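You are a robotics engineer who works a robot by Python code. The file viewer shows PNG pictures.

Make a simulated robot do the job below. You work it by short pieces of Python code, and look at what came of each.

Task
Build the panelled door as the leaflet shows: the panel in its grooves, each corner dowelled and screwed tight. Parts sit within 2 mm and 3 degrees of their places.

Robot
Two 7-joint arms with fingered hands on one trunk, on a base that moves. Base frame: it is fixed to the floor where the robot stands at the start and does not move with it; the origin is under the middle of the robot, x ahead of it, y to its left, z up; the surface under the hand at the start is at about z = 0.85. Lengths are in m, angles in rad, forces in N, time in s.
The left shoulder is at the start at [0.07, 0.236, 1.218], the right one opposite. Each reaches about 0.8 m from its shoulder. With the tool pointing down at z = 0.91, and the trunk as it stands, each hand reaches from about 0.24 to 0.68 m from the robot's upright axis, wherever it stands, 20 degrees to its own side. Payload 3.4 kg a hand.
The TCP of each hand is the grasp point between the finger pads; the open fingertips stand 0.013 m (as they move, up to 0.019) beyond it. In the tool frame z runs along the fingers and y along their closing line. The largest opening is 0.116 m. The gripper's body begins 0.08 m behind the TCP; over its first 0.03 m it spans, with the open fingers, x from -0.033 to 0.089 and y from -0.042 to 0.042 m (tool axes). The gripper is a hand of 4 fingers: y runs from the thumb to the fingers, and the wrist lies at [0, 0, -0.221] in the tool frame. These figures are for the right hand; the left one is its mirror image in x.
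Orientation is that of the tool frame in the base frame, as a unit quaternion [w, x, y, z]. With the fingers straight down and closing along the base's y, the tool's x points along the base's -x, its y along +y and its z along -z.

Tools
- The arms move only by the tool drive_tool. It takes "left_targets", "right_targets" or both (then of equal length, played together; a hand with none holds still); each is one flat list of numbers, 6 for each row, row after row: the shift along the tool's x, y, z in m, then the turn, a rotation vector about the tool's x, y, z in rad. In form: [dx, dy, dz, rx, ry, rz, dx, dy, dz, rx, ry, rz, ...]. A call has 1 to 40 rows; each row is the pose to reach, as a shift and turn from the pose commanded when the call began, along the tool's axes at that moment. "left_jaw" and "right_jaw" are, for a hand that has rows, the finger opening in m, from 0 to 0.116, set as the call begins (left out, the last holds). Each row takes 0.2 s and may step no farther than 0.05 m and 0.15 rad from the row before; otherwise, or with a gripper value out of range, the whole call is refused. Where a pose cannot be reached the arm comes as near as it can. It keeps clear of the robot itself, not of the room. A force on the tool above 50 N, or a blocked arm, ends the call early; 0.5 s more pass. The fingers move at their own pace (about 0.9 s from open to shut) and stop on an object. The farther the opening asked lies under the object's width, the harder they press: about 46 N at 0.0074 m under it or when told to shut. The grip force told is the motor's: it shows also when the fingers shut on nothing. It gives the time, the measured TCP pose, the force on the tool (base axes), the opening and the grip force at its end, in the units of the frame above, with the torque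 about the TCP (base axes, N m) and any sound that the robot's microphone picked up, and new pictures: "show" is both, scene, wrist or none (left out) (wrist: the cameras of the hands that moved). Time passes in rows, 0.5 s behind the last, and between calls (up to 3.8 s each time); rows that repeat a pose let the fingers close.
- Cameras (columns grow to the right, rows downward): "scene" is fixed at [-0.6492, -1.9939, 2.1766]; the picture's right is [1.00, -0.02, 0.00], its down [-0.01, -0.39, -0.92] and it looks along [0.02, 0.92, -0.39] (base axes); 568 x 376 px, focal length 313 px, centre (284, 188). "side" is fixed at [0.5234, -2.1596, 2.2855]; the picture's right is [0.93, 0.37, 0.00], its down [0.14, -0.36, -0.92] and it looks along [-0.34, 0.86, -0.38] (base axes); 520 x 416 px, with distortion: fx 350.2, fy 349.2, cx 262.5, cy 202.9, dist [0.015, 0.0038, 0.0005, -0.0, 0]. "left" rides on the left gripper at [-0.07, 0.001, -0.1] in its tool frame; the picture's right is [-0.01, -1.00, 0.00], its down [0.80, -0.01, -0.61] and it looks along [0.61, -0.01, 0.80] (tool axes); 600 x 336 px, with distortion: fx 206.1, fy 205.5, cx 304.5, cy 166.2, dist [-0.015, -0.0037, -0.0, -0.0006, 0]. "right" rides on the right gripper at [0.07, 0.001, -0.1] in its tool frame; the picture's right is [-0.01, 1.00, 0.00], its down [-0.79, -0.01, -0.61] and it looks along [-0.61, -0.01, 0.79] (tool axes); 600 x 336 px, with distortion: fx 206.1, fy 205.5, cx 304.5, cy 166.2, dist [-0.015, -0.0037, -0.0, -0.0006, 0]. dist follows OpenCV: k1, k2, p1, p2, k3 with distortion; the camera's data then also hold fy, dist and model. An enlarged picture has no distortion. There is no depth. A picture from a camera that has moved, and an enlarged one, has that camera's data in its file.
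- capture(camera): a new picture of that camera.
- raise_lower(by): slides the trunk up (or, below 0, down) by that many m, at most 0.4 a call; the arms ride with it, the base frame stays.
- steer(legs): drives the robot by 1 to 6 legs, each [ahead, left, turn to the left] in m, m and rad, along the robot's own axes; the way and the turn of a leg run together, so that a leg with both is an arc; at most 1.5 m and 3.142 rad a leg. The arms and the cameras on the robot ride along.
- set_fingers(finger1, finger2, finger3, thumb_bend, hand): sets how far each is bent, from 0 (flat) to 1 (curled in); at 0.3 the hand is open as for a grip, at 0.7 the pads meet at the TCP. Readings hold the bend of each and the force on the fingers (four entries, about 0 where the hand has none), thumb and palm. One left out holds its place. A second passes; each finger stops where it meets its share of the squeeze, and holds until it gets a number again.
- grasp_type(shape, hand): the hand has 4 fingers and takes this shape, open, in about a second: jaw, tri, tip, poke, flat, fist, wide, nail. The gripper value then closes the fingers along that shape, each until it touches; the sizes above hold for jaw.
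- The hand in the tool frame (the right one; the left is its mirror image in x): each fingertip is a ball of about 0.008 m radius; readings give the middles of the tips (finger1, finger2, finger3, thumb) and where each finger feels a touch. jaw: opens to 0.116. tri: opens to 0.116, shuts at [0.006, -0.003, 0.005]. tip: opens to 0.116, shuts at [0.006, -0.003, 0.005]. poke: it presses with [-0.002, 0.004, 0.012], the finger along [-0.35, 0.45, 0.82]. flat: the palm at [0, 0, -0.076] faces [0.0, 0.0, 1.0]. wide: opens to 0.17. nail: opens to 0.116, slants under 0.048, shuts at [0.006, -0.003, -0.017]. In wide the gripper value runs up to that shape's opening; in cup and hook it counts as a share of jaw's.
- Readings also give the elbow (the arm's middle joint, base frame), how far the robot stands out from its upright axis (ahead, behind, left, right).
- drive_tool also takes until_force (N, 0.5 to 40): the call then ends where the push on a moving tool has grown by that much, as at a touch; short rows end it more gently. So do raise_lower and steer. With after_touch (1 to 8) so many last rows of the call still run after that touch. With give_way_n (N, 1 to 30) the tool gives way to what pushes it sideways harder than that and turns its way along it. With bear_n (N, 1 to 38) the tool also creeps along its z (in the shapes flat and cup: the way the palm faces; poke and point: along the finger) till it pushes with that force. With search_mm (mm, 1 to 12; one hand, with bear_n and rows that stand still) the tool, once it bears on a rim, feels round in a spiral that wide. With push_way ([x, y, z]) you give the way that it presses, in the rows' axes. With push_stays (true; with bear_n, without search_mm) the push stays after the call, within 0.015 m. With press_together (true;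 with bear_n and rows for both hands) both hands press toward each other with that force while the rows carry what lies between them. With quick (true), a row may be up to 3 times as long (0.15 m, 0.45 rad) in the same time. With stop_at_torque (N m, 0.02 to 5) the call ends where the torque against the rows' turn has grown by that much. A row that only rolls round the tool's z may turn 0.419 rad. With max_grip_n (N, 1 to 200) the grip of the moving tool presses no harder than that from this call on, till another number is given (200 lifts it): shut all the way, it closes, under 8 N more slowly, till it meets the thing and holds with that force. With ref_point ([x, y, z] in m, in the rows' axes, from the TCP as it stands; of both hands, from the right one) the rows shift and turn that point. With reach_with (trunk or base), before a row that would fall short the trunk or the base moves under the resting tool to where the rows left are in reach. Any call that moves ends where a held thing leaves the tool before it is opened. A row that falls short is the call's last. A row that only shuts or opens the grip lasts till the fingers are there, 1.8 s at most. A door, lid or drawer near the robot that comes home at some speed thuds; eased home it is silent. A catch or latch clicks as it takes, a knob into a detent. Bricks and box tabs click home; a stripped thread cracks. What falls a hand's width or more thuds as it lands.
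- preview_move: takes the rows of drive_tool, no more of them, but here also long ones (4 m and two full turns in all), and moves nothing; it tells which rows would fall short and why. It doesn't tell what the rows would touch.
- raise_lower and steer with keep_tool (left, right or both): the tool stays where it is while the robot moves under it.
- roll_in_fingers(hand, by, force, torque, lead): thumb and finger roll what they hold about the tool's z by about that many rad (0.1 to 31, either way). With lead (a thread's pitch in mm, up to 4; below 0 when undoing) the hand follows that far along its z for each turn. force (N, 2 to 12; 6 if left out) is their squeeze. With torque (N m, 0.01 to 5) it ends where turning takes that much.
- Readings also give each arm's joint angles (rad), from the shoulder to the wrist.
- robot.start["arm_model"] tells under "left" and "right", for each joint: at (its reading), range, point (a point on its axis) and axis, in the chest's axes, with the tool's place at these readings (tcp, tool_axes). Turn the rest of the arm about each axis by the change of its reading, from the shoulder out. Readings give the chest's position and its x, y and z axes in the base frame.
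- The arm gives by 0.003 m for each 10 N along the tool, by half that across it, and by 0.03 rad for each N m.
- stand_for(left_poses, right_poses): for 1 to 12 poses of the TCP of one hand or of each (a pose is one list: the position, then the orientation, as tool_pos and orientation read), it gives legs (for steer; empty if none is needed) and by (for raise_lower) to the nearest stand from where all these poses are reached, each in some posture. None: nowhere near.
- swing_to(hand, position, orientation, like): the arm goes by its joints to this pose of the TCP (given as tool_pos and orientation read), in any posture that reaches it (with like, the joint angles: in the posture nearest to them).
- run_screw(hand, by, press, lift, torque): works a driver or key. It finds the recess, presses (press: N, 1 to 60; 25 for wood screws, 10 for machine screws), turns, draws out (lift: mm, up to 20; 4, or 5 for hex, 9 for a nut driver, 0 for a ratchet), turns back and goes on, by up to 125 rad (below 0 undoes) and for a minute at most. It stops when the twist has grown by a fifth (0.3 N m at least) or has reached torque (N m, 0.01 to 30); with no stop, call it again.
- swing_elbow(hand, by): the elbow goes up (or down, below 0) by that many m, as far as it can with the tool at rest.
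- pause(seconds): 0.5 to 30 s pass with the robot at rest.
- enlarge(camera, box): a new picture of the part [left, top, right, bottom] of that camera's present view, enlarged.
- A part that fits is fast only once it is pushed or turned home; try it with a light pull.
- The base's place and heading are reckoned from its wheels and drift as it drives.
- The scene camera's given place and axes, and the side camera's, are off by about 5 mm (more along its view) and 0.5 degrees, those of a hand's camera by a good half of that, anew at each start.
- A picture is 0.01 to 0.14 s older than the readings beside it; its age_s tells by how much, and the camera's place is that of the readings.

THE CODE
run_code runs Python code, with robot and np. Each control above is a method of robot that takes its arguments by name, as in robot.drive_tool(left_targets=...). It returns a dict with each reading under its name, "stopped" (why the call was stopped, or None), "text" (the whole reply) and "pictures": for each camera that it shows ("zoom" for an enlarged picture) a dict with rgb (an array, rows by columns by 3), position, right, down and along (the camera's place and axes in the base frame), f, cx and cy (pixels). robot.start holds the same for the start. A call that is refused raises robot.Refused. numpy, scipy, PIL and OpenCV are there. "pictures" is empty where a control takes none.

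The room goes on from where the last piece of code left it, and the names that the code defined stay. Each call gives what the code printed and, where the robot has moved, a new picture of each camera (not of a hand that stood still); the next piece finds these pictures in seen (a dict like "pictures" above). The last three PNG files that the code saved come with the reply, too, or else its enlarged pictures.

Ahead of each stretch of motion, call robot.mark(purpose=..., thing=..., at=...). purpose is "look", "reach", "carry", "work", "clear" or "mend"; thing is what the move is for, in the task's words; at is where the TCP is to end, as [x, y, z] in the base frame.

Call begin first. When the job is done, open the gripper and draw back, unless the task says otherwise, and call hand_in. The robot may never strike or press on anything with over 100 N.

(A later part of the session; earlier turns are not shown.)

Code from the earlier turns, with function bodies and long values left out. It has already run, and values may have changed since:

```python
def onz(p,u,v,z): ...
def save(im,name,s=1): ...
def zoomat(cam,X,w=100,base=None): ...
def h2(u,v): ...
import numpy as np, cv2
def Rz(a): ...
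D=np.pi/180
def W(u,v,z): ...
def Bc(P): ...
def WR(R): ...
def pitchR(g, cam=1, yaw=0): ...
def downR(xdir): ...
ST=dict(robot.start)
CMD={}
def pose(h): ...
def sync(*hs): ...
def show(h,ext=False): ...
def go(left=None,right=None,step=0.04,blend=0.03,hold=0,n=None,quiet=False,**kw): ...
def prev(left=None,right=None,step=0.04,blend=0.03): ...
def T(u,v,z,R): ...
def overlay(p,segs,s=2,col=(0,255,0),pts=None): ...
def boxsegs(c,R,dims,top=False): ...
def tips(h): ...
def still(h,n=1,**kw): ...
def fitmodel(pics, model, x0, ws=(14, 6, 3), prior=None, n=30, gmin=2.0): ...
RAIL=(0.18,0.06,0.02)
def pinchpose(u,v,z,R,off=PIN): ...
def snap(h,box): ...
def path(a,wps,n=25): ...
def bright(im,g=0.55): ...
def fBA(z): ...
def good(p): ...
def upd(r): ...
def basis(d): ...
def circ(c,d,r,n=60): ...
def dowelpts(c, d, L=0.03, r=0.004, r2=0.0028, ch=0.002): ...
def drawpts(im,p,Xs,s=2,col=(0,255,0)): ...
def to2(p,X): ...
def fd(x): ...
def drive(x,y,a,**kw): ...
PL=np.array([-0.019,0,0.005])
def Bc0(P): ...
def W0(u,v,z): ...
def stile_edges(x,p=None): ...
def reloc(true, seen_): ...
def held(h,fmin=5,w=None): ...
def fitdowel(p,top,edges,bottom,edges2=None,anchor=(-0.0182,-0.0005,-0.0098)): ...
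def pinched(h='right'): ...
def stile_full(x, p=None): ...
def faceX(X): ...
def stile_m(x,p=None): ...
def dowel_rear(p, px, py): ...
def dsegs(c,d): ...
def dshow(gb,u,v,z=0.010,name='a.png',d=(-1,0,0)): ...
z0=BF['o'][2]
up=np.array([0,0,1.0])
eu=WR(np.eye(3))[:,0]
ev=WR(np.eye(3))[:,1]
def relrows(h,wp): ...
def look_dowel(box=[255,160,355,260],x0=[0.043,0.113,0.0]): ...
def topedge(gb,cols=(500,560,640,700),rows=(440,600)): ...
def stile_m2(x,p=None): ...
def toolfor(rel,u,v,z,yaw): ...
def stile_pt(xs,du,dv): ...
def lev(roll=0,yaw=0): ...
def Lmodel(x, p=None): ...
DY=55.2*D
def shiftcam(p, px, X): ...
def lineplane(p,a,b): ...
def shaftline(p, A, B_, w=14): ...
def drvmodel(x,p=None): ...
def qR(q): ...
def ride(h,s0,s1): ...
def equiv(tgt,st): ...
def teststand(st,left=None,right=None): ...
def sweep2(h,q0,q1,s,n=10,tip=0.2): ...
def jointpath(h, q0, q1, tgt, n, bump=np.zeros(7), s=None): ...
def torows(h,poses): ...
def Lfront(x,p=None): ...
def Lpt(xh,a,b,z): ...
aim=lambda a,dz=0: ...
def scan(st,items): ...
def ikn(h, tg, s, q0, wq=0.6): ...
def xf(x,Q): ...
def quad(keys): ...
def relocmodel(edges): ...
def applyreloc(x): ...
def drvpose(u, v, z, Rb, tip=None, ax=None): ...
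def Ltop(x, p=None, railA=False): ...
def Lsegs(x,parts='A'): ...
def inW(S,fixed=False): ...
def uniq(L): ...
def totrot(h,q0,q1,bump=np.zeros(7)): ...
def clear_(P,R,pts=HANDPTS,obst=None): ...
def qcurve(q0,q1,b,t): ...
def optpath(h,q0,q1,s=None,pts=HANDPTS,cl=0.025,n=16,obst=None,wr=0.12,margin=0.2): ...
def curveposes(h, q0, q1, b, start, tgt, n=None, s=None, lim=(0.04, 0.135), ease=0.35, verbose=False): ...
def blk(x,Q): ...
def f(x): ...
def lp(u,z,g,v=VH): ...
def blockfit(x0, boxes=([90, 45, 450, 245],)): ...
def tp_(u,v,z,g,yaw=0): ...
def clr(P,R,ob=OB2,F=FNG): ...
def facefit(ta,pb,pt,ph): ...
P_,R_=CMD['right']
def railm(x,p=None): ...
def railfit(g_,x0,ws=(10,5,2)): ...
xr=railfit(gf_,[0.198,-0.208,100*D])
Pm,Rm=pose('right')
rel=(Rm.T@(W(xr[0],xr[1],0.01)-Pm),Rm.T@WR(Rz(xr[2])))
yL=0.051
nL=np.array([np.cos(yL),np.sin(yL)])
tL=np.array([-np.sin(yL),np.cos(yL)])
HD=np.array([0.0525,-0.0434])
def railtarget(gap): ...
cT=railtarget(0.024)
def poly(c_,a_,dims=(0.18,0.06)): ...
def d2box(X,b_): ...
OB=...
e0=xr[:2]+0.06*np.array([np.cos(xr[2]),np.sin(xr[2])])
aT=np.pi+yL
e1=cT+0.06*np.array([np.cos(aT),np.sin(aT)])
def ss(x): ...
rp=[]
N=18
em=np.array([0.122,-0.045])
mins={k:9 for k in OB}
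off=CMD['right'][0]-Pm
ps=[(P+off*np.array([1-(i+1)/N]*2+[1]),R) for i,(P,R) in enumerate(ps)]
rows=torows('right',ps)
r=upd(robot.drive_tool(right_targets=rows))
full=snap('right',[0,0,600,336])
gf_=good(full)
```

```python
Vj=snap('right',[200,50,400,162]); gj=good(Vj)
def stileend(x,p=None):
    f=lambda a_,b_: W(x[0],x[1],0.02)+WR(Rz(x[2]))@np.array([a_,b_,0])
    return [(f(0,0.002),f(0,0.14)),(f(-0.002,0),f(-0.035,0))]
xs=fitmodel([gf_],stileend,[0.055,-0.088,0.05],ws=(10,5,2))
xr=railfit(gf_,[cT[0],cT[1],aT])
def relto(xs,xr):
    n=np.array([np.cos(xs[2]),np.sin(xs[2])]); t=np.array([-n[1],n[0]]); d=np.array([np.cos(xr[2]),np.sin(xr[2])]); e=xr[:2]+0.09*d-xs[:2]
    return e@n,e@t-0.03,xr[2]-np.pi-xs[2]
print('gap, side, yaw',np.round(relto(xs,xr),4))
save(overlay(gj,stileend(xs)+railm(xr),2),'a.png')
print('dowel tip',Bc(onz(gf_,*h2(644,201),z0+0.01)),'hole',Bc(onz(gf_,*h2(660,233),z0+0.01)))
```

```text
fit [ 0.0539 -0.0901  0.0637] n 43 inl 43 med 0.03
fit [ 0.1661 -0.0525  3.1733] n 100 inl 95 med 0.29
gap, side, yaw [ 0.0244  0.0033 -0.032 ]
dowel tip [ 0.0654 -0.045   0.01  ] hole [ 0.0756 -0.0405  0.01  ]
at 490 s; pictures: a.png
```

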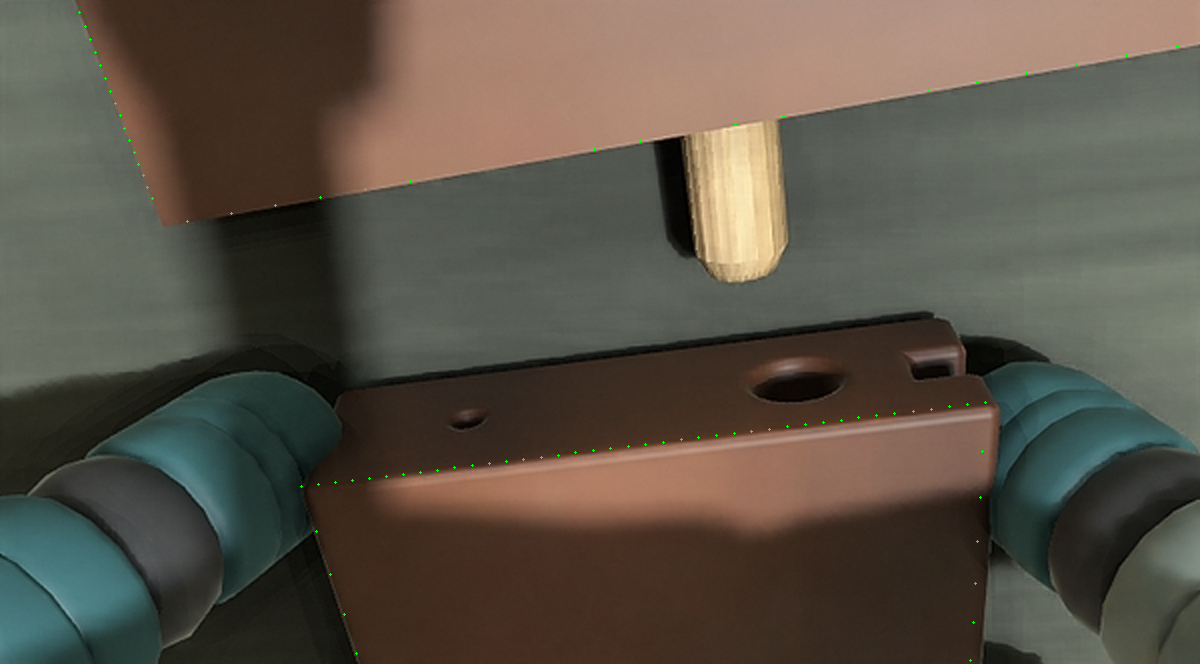

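```python
def movework(h,pivot,du,dv,dz,dyaw):
    P,R=CMD[h]; c_=W(pivot[0],pivot[1],0); Rr=Rz(dyaw); return (c_+Rr@(P-c_)+WR(np.eye(3))@[du,dv,dz],Rr@R)
e=xr[:2]+0.09*np.array([np.cos(xr[2]),np.sin(xr[2])]); n=np.array([np.cos(0.058),np.sin(0.058)]); t=np.array([-n[1],n[0]]); dl=-0.008*n-0.0036*t
r=go(right=[movework('right',e,dl[0],dl[1],-0.002,0.028)],n=3)
full=snap('right',[0,0,600,336]); gf_=good(full); Vj=snap('right',[200,50,400,162]); gj=good(Vj)
xs=fitmodel([gf_],stileend,xs,ws=(10,5,2)); xr=railfit(gf_,xr+[dl[0],dl[1],0.028]); print('gap, side, yaw',np.round(relto(xs,xr),4))
save(overlay(gj,stileend(xs)+railm(xr),2),'a.png')
```

```text
right B [ 0.0924 -0.0624  0.0148] z [ 0.005  0.008 -1.   ] x [-0.998  0.06  -0.004] F [-1.   0.6 -0.8] T [-0.02 -0.02  0.05] w 0.0583 gf 12.4 q [ 0.36  0.84 -0.97  2.01  0.75 -1.49 -0.24]
   err mm [-2.1  2.6  0. ] rot [-0.001 -0.006 -0.003]
stopped: None | right joints allow a turn about the tool's z of: [4.189, -2.967] | stops so far: 1, the hardest at 51 N
fit [ 0.0529 -0.0897  0.0625] n 41 inl 41 med 0.04
fit [ 0.1571 -0.0527  3.2045] n 104 inl 102 med 0.21
gap, side, yaw [0.0163 0.0004 0.0005]
at 492 s; pictures: scene, right, side, a.png
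```

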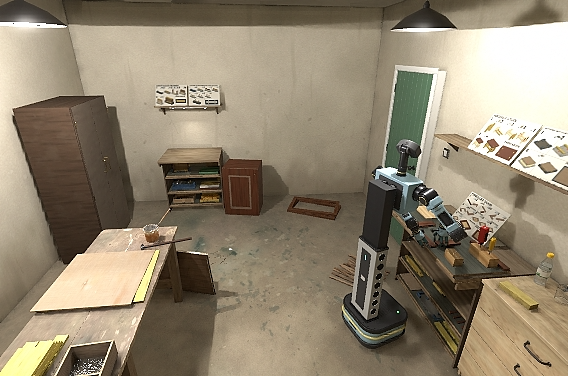

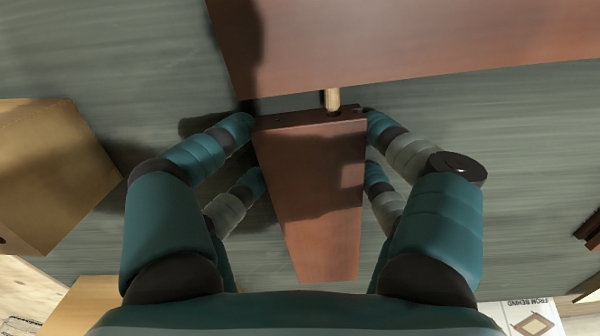

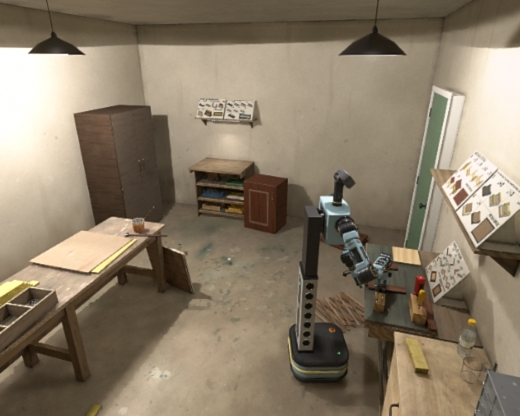

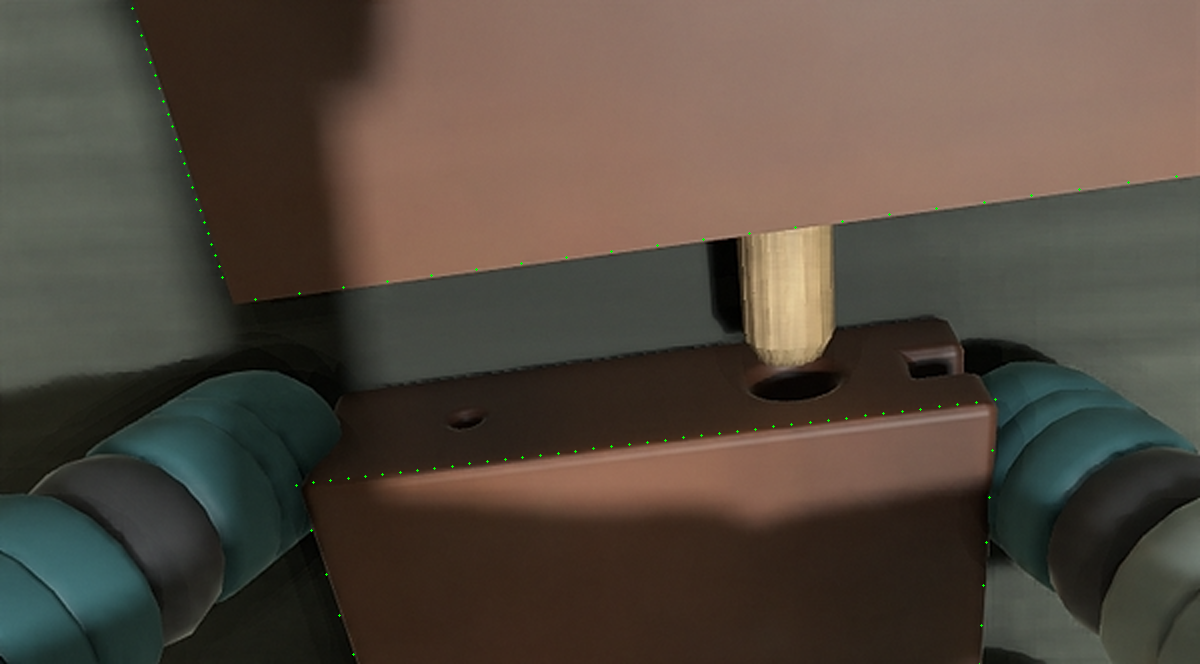

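```python
n=np.array([np.cos(0.06),np.sin(0.06)]); dl=-0.0125*n
tg=movework('right',e,dl[0],dl[1]-0.0003,-0.0005,0)
robot.mark(purpose='work',thing='press the second rail onto the dowel',at=list(tg[0]))
r=go(right=[tg],step=0.003,until_force=9); show('right',1); show('left',1)
full=snap('right',[0,0,600,336]); gf_=good(full); Vj=snap('right',[200,50,400,162]); gj=good(Vj)
xs=fitmodel([gf_],stileend,xs-[0.002,0,0],ws=(8,4,2)); xr=railfit(gf_,xr+[dl[0]*0.8,dl[1],0],ws=(6,3,2)); print('gap, side, yaw',np.round(relto(xs,xr),4))
save(overlay(gj,stileend(xs)+railm(xr),2),'a.png')
```

```text
right B [ 0.0837 -0.0635  0.0134] z [ 0.006  0.005 -1.   ] x [-0.998  0.062 -0.006] F [ 5.1 -0.5  1. ] T [-0.02  0.01 -0.11] w 0.0581 gf 11.9 q [ 0.34  0.85 -0.98  2.05  0.73 -1.49 -0.21]
   err mm [ 1.7  2.5 -0.9] rot [-0.003 -0.008 -0.005]
stopped: None | right joints allow a turn about the tool's z of: [4.189, -2.967] | stops so far: 1, the hardest at 51 N
right B [ 0.0837 -0.0635  0.0134] z [ 0.006  0.005 -1.   ] x [-0.998  0.062 -0.006] F [ 5.1 -0.5  1. ] T [-0.02  0.01 -0.11] w 0.0581 gf 11.9 q [ 0.34  0.85 -0.98  2.05  0.73 -1.49 -0.21]
   tips [[0.018, 0.0378, 0.0048], [-0.0192, 0.0432, 0.0082], [-0.0193, -0.0277, 0.0041], [0.0181, -0.0329, 0.0039]] bend [0.49, 0.45, 0.56, 0.53] ff [11.7, 2.9, 6.4, 0.0, 8.7, 0.0]
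left B [-0.0186 -0.0414  0.0039] z [ 0.573 -0.002 -0.819] x [0.819 0.003 0.573] F [-3.5  0.1 -0.1] T [0.   0.03 0.08] w 0.0241 gf 0.0 q [ 0.63 -0.07 -1.93  1.65 -0.   -1.54  0.12]
   tips [[-0.0188, 0.0194, 0.0053], [0.0187, 0.0201, 0.0053], [0.0188, -0.0203, 0.0043], [-0.0183, -0.0202, 0.0055]] bend [0.62, 0.62, 0.62, 0.61] ff [0.0, 0.1, 4.0, 0.0, 0.0, 0.0]
fit [ 0.0497 -0.0901  0.0497] n 43 inl 43 med 0.06
fit [ 0.1485 -0.0541  3.2001] n 104 inl 104 med 0.12
gap, side, yaw [0.0105 0.0003 0.0088]
at 493 s; pictures: scene, right, side, a.png
```

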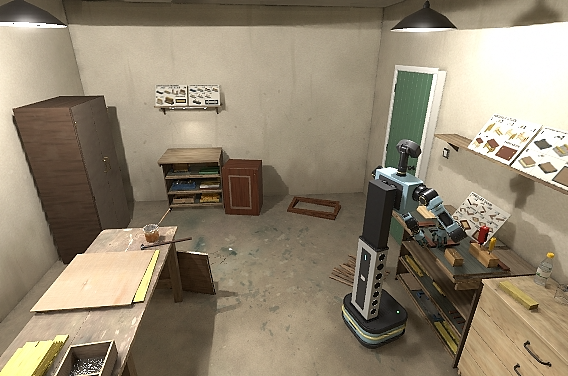

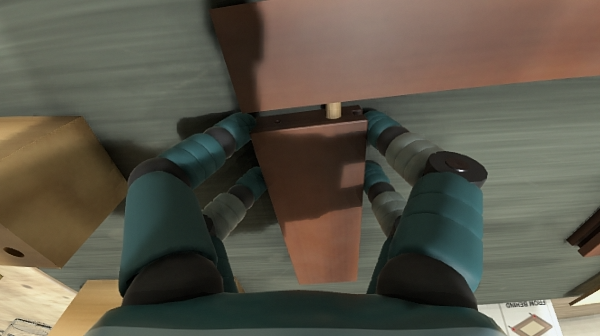

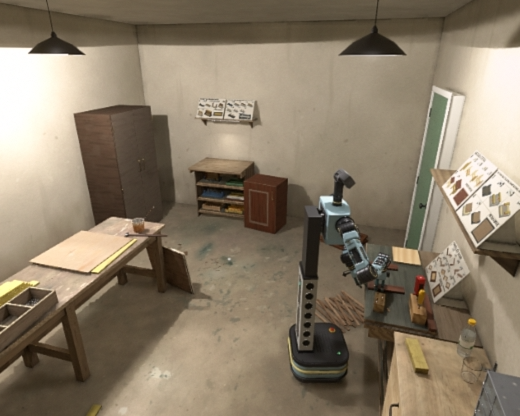

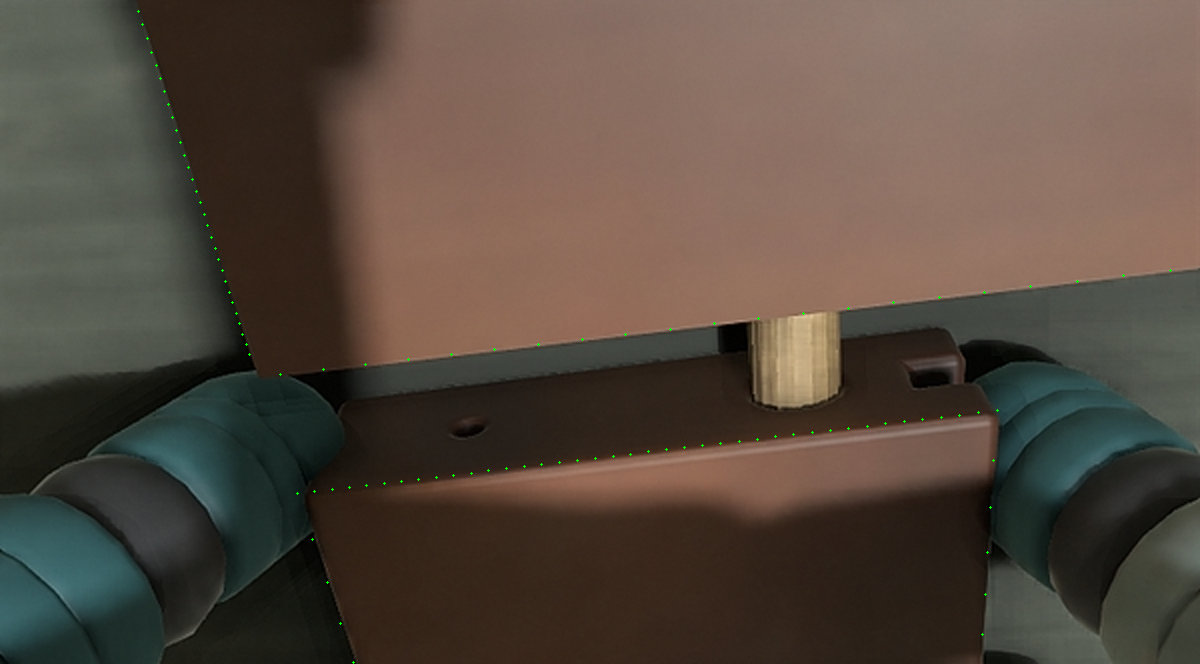

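```python
ar=xr[2]; d=-np.array([np.cos(ar),np.sin(ar)]); t=np.array([-d[1],d[0]]); Rr_=downR(ar)
def onrail(s,side,z): c_=xr[:2]+s*d+side*t; return T(c_[0],c_[1],z,Rr_)
P_,R_=CMD['right']
robot.mark(purpose='reach',thing='far end of the second rail',at=list(onrail(0.125,0.008,0.016)[0]))
pp=[(P_+0.001*eu,R_),(P_+0.003*eu+0.001*up,R_)]; pp+=path(pp[-1],[onrail(-0.02,0,0.0175),onrail(0.10,0.0,0.0175),onrail(0.126,0.004,0.0165)],8)
r=upd(robot.drive_tool(right_targets=torows('right',pp),right_jaw=0.086)); CMD['right']=pp[-1]; print(r['stopped']); show('right',1)
full=snap('right',[0,0,600,336]); gf_=good(full); save(overlay(gf_,railm(xr),2,pts=tips('right')),'a.png'); save(zoomat('side',W0(0.16,-0.05,0.02),60),'b.png',2)
```

```text
right max step 0.024 0.061
None
right B [ 0.2729 -0.0395  0.0171] z [ 0.002  0.006 -1.   ] x [-0.999 -0.054 -0.002] F [-0.2 -0.1 -0.1] T [ 0.    0.02 -0.02] w 0.0859 gf 0.1 q [ 0.75  0.52 -0.94  1.24  0.88 -1.46 -0.79]
   tips [[0.0196, 0.051, 0.0049], [-0.0188, 0.0506, 0.0049], [-0.0183, -0.0501, 0.0055], [0.0182, -0.0504, 0.0055]] bend [0.4, 0.4, 0.4, 0.4] ff [0.0, 0.0, 0.1, 0.0, 0.0, 0.1]
at 496 s; pictures: scene, right, side, a.png, b.png
```

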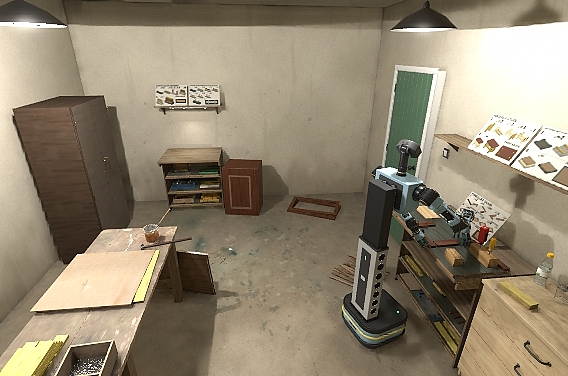

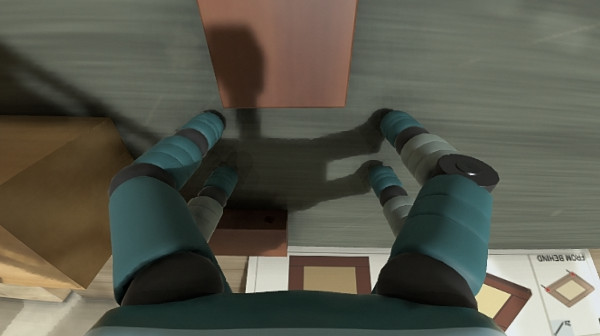

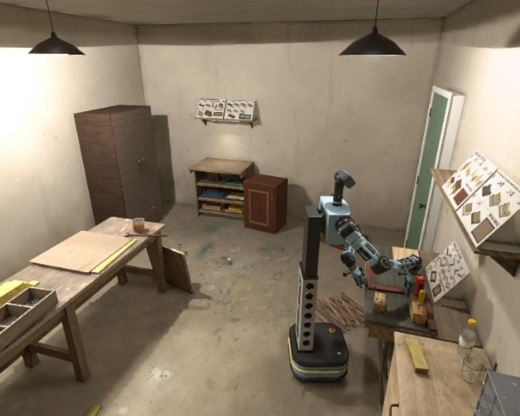

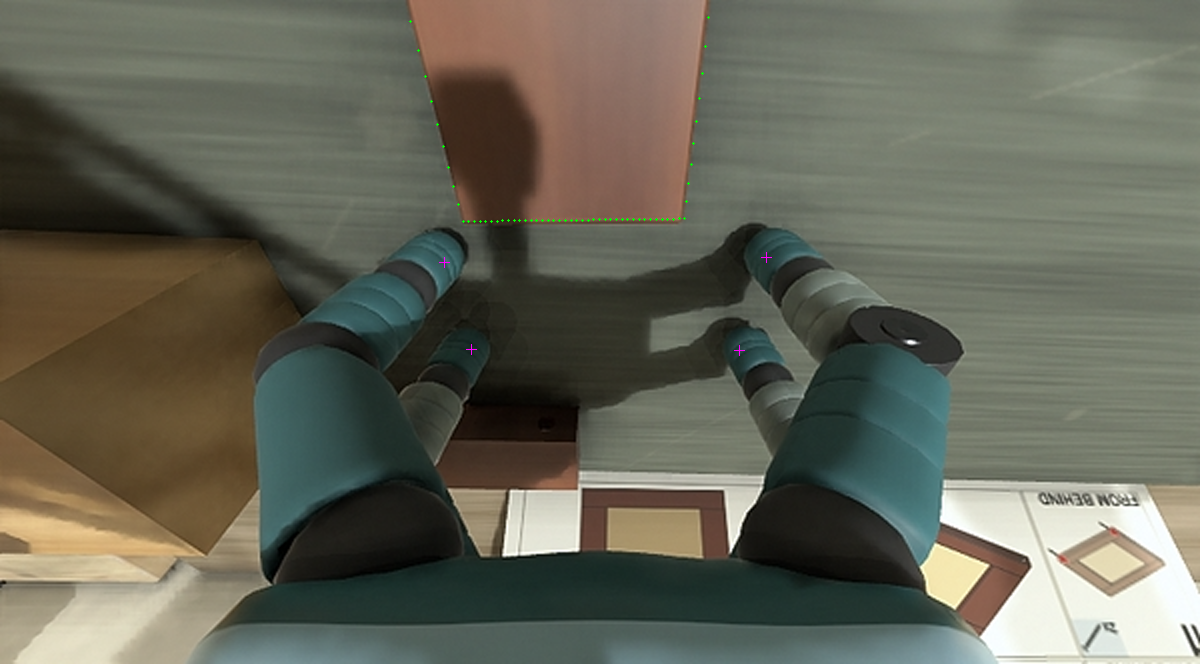

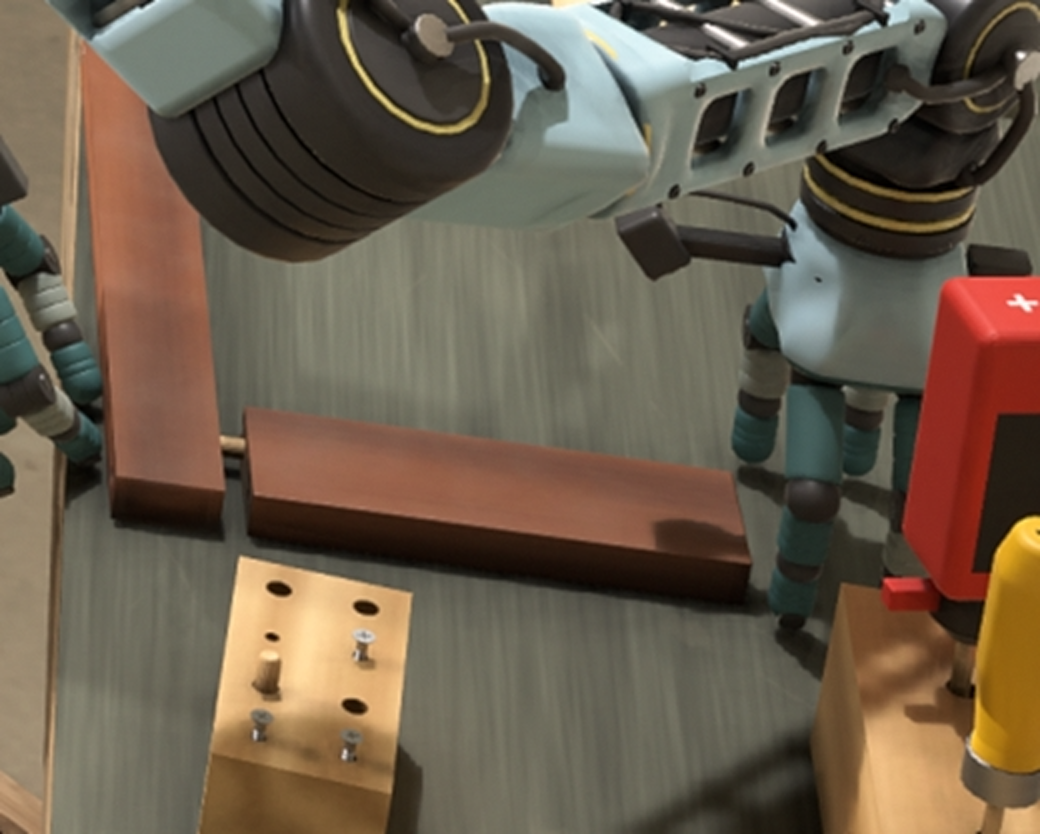

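```python
P_,R_=CMD['right']; Pl,Rl=CMD['left']; dW=WR(np.eye(3))@np.r_[d,0]
robot.mark(purpose='work',thing='press the second rail home',at=list(P_-0.02*dW))
r=go(right=[(P_-0.001*dW-0.0012*up,R_)],n=1,hold=3,right_jaw=0.012,max_grip_n=25); show('right',1)
assert ST['right_grip_width']<0.018
P_,R_=CMD['right']; N=13
pr_=[(P_-0.0026*(i+1)*dW,R_) for i in range(N)]; pl=[(Pl+0.0011*max(0,i-1)*dW,Rl) for i in range(N)]
r=upd(robot.drive_tool(right_targets=torows('right',pr_),left_targets=torows('left',pl),until_force=38)); sync(); show('right',1); show('left',1); print(r['stopped'])
save(zoomat('side',W0(0.06,-0.06,0.01),30),'a.png',2); save(zoomat('side',W0(0.14,-0.05,0.02),60),'b.png',2)
```

```text
right B [ 0.2714 -0.0389  0.0154] z [ 0.006  0.006 -1.   ] x [-0.999 -0.054 -0.006] F [-0.9 -0.7  0.1] T [-0.03  0.01  0.  ] w 0.0156 gf 0.7 q [ 0.74  0.52 -0.94  1.24  0.87 -1.45 -0.79]
   err mm [-1.7  3.9  0.1] rot [ 0.006 -0.006 -0.005]
stopped: None | right joints allow a turn about the tool's z of: [4.363, -2.269] | stops so far: 1, the hardest at 51 N
right B [ 0.2714 -0.0389  0.0154] z [ 0.006  0.006 -1.   ] x [-0.999 -0.054 -0.006] F [-0.9 -0.7  0.1] T [-0.03  0.01  0.  ] w 0.0156 gf 0.7 q [ 0.74  0.52 -0.94  1.24  0.87 -1.45 -0.79]
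   tips [[0.0195, 0.0166, 0.0048], [-0.0188, 0.0157, 0.0046], [-0.0188, -0.0166, 0.0044], [0.0177, -0.0147, 0.0053]] bend [0.64, 0.64, 0.64, 0.65] ff [0.0, 0.0, 0.0, 0.1, 0.1, 0.0]
right max step 0.003 0.0
left max step 0.001 0.0
right B [ 0.2533 -0.0445  0.0176] z [ 0.024  0.001 -1.   ] x [-0.999 -0.048 -0.024] F [ 5.2 -0.2 -1.3] T [-0.01 -0.07  0.03] w 0.0113 gf 0.0 q [ 0.69  0.58 -0.94  1.38  0.86 -1.46 -0.72]
   tips [[0.0185, 0.0157, 0.0045], [-0.0192, 0.0132, 0.0049], [-0.0196, -0.0137, 0.0045], [0.0185, -0.0128, 0.0036]] bend [0.64, 0.66, 0.66, 0.66] ff [2.8, 0.1, 0.0, 0.1, 2.1, 0.1]
left B [-0.019  -0.0424  0.0059] z [ 0.568  0.004 -0.823] x [0.823 0.016 0.568] F [-4.1  0.4  1.6] T [ 0.09 -0.11  0.11] w 0.0238 gf 0.1 q [ 0.62 -0.07 -1.92  1.66  0.   -1.55  0.12]
   tips [[-0.0188, 0.0194, 0.0053], [0.0187, 0.0201, 0.0053], [0.0193, -0.022, 0.0065], [-0.0183, -0.0202, 0.0055]] bend [0.62, 0.62, 0.6, 0.61] ff [0.0, 0.1, 4.8, 0.0, 0.0, 0.0]
stopped in row 13 (right hand): the force on the tool changed by as much as was asked; the commanded pose now lies on the row's line, as far along as the tool got
at 500 s; pictures: scene, right, side, a.png, b.png
```

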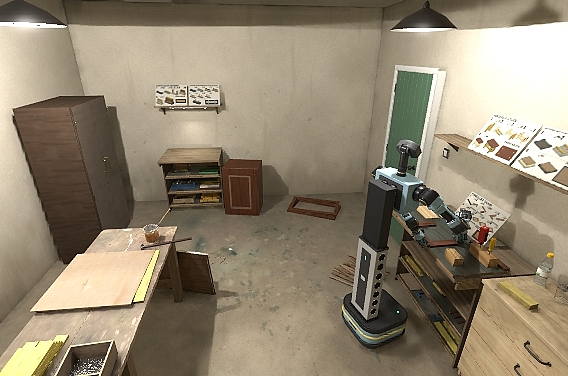

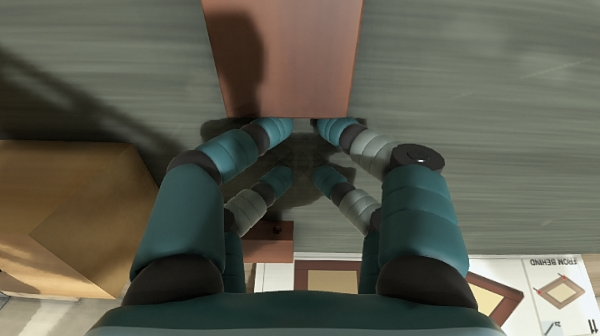

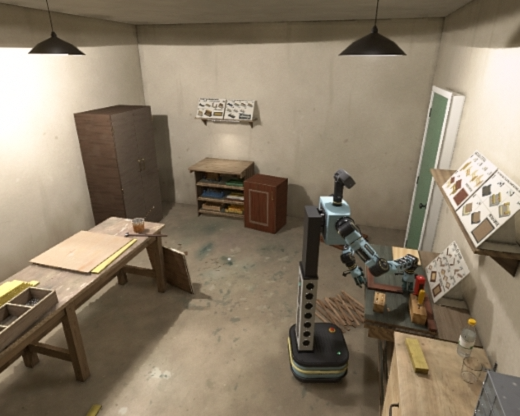

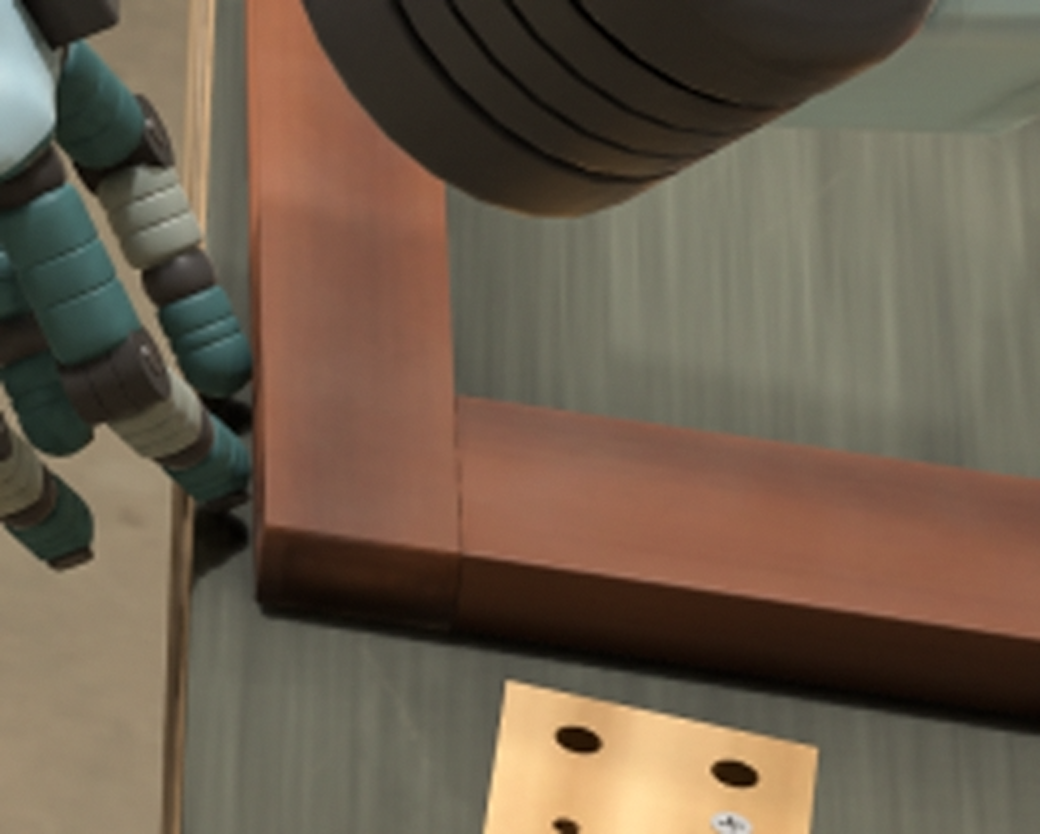

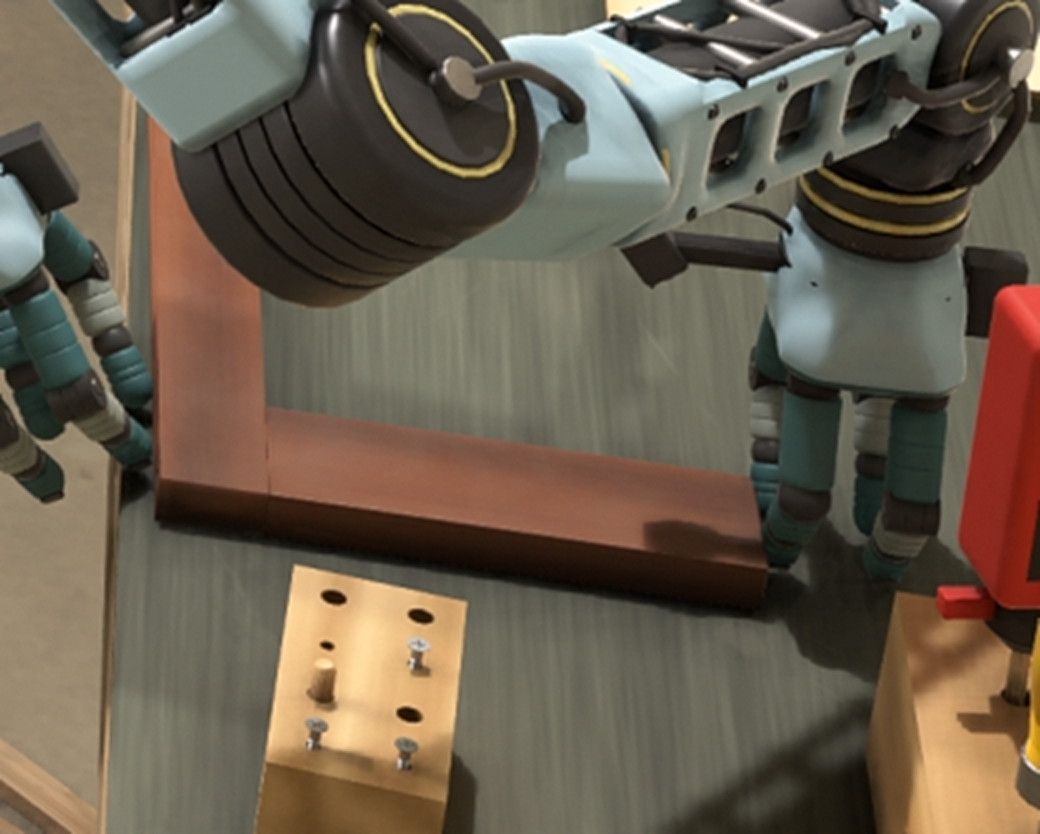

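```python
P_,R_=CMD['right']; Pl,Rl=CMD['left']
wr=[(P_+0.012*eu+0.004*up,R_),T(0.262,-0.05,0.08,downR(170*D)),T(0.27,-0.10,0.245,downR(110*D)),T(0.296,-0.2075,0.262,downR(DY)),T(0.296,-0.2075,0.247,downR(DY))]
wl=[(Pl-0.008*eu+0.003*up,Rl),(Pl-0.012*eu+0.04*up+0.01*ev,Rl),pinchpose(0.03,0.17,0.12,pitchR(30*D,1),PL)]
r=prev(right=wr,left=wl,step=0.04,blend=0.02); assert r['text'].startswith('every row is in reach')
robot.mark(purpose='reach',thing='electric driver',at=list(W(0.297,-0.2075,0.145)))
r=go(right=wr,left=wl,step=0.04,blend=0.02,right_jaw=0.05,left_jaw=0.012)
b=snap('right',[220,70,390,230]); gb=good(b); save(overlay(gb,boxsegs(W(0.297,-0.2075,0.2265-0.055),WR(Rz(10.2*D)),(0.042,0.042,0.11)),2),'a.png')
a=zoomat('side',W0(0.15,0.05,0),100); save(a,'b.png',2)
```

```text
every row is in reach | left fingertips at the last pose, as now bent (base frame): [[0.451, 0.156, 0.991], [0.483, 0.159, 1.011], [0.48, 0.201, 1.01], [0.447, 0.196, 0.992]] | right fingertips at the last pose, as now bent (base frame): [[0.773, -0.162, 1.115], [0.753, -0.195, 1.115], [0.729, -0.181, 1.115], [0.748, -0.148, 1.116]]
left B [0.0457 0.1704 0.135 ] z [ 0.505 -0.001 -0.863] x [ 0.863 -0.009  0.505] F [-0.2 -0.6 -0.1] T [-0.01  0.    0.01] w 0.0122 gf 0.0 q [ 0.98  0.69 -1.6   2.33  0.45 -1.47 -0.23]
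   err mm [1.7 0.4 1.2] rot [ 0.003 -0.005 -0.008]
right B [ 0.2955 -0.2076  0.2491] z [-0.001  0.002 -1.   ] x [0.569 0.822 0.001] F [ 0.1 -0.1  0. ] T [ 0.03  0.05 -0.01] w 0.0496 gf 0.0 q [ 1.01  1.07 -0.79  1.57  1.3  -1.83  1.27]
   err mm [-0.5 -0.1  2.1] rot [0.002 0.001 0.002]
stopped: None | left joints allow a turn about the tool's z of: [3.84, -4.538] | right joints allow a turn about the tool's z of: [1.745, -4.189] | stops so far: 1, the hardest at 51 N
at 505 s; pictures: scene, right, left, side, a.png, b.png
```

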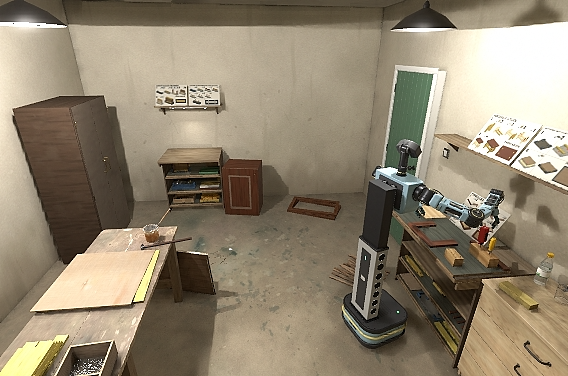

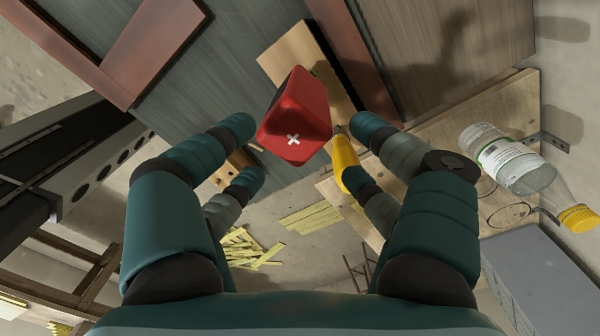

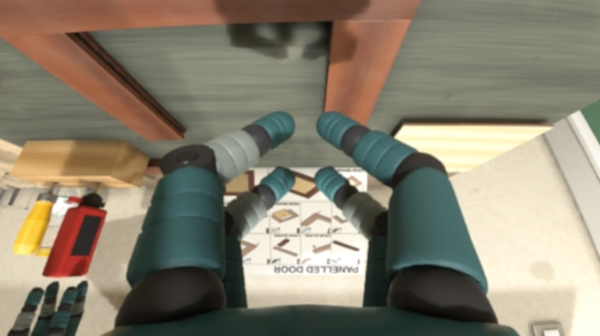

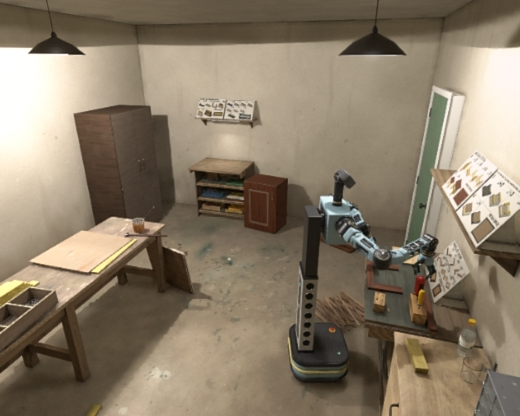

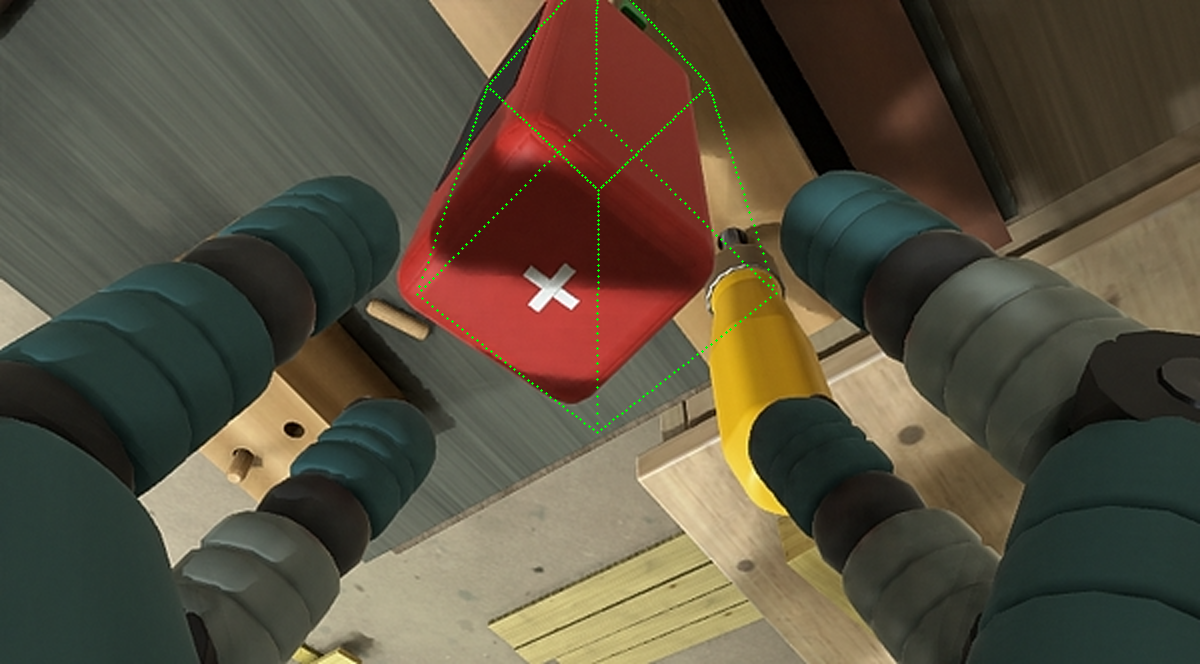

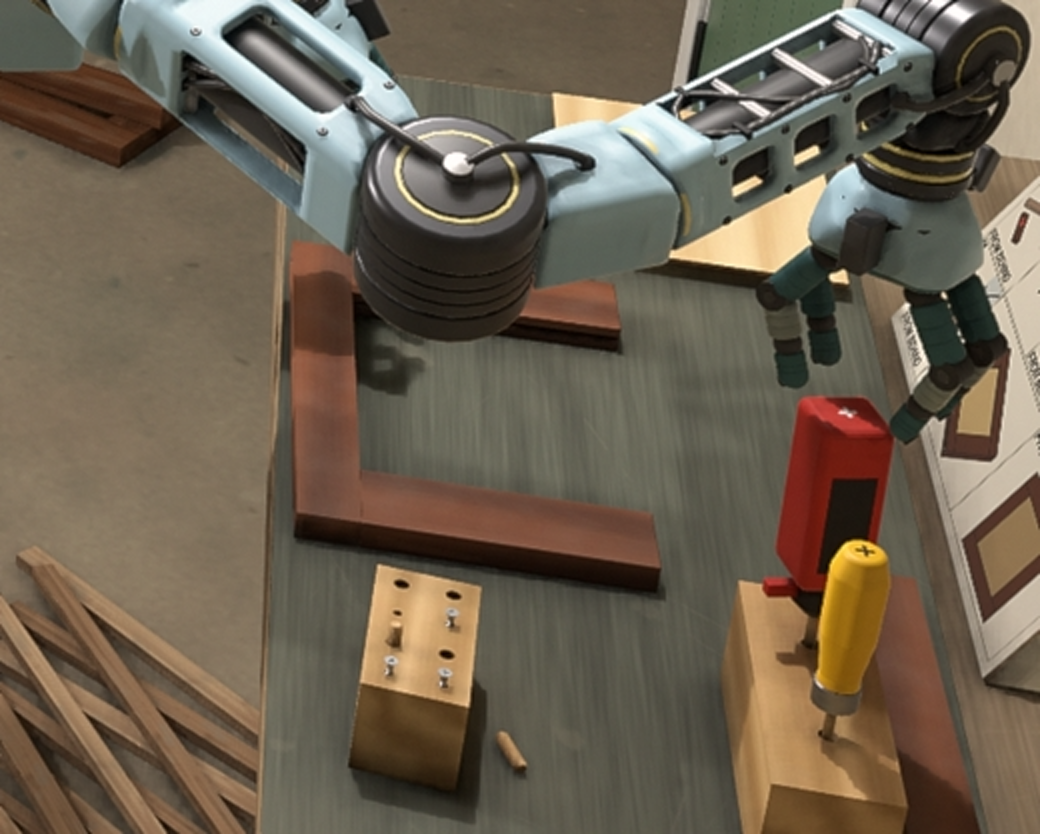

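```python
c=Bc(onz(gb,*h2(552,288),z0+0.2265)); cl=Bc(onz(gb,*h2(398,280),z0+0.222)); cr=Bc(onz(gb,*h2(716,268),z0+0.222)); cn=Bc(onz(gb,*h2(571,403),z0+0.222)); dd=cr-cl
yaw=np.arctan2(dd[1],dd[0])+np.pi/2; print(c,cl,cr,np.linalg.norm(dd),np.degrees(yaw),np.degrees(np.arctan2(*(c-cn)[1::-1])))
off=Bc(CMD['right'][0])-Bc(pose('right')[0]); print(off)
DY2=0.5*(yaw+np.arctan2(*(c-cn)[1::-1])); hole=np.array([0.2965,-0.2073]); cm=0.62*c[:2]+0.38*hole; print(np.degrees(DY2),cm)
assert abs(DY2-DY)<0.2
r=go(right=[T(c[0],c[1],0.228,downR(DY2)),T(*(0.8*c[:2]+0.2*hole),0.166,downR(DY2))],step=0.02,blend=0.005); print(ST['right_finger forces'])
assert np.linalg.norm(ST['right_contact_force'])<3.5
r=go(right=[T(cm[0],cm[1],0.14,downR(DY2))],step=0.004,until_force=4); show('right',1)
r=still('right',4,right_jaw=0.0,max_grip_n=200); held('right',15)
b=snap('right',[240,60,370,170]); gb=good(b); save(bright(gb,0.8),'a.png',2)
```

```text
[ 0.2917 -0.2025  0.2265] [ 0.2695 -0.1882  0.222 ] [ 0.3149 -0.2171  0.222 ] 0.05379243147718816 57.503526099762766 60.15569751652425
[ 0.0005  0.0001 -0.0021]
58.829611808143504 [ 0.2935 -0.2043]
right B [ 0.2906 -0.2023  0.1656] z [-0.006 -0.001 -1.   ] x [ 0.514  0.858 -0.004] F [ 0.4 -0.9 -0.3] T [-0.03  0.01  0.02] w 0.0496 gf 0.0 q [ 0.86  1.05 -0.84  1.55  1.24 -1.65  1.21]
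   err mm [-2.   1.1 -0.4] rot [-0.001  0.006  0.004]
stopped: None | right joints allow a turn about the tool's z of: [1.745, -4.189] | stops so far: 1, the hardest at 51 N
[0.0, 0.0, 0.0, 0.0, 0.0, 0.0]
right B [ 0.2928 -0.2035  0.1451] z [-0.005  0.002 -1.   ] x [ 0.514  0.858 -0.001] F [ 0.2 -1.   1.4] T [ 0.07 -0.03  0.01] w 0.0497 gf 0.0 q [ 0.85  1.05 -0.89  1.52  1.24 -1.58  1.2 ]
   err mm [-0.7  0.8  5.1] rot [0.002 0.005 0.004]
stopped: stopped in row 9 (right hand): the force on the tool changed by as much as was asked; the commanded pose now lies on the row's line, as far along as the tool got | right joints allow a turn about the tool's z of: [2.094, -4.189] | stops so far: 1, the hardest at 51 N | stopped in row 9 (right hand): the force on the tool changed by as much as was asked; the commanded pose now lies on the row's line, as far along as the tool got
right B [ 0.2928 -0.2035  0.1451] z [-0.005  0.002 -1.   ] x [ 0.514  0.858 -0.001] F [ 0.2 -1.   1.4] T [ 0.07 -0.03  0.01] w 0.0497 gf 0.0 q [ 0.85  1.05 -0.89  1.52  1.24 -1.58  1.2 ]
   tips [[0.0195, 0.0326, 0.0048], [-0.0186, 0.0332, 0.0047], [-0.0192, -0.0333, 0.0048], [0.0182, -0.0326, 0.0046]] bend [0.53, 0.53, 0.53, 0.53] ff [0.0, 0.1, 0.8, 0.0, 0.0, 2.0]
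right B [ 0.294  -0.2036  0.1427] z [-0.002 -0.005 -1.   ] x [ 0.516  0.857 -0.006] F [ 1.  -2.3 -0.1] T [-0.17 -0.08  0.01] w 0.0213 gf 46.1 q [ 0.85  1.05 -0.89  1.52  1.23 -1.58  1.2 ]
   tips [[0.0192, 0.0151, 0.0026], [-0.0197, 0.02, 0.004], [-0.0191, -0.0198, 0.0023], [0.02, -0.0117, 0.0033]] bend [0.66, 0.61, 0.62, 0.65] ff [43.7, 45.5, 32.6, 0.0, 37.7, 11.7]
stopped: None | right joints allow a turn about the tool's z of: [2.094, -4.189] | stops so far: 1, the hardest at 51 N
held True [43.7 45.5 32.6 37.7] 0.0213
at 512 s; pictures: scene, right, side, a.png
```

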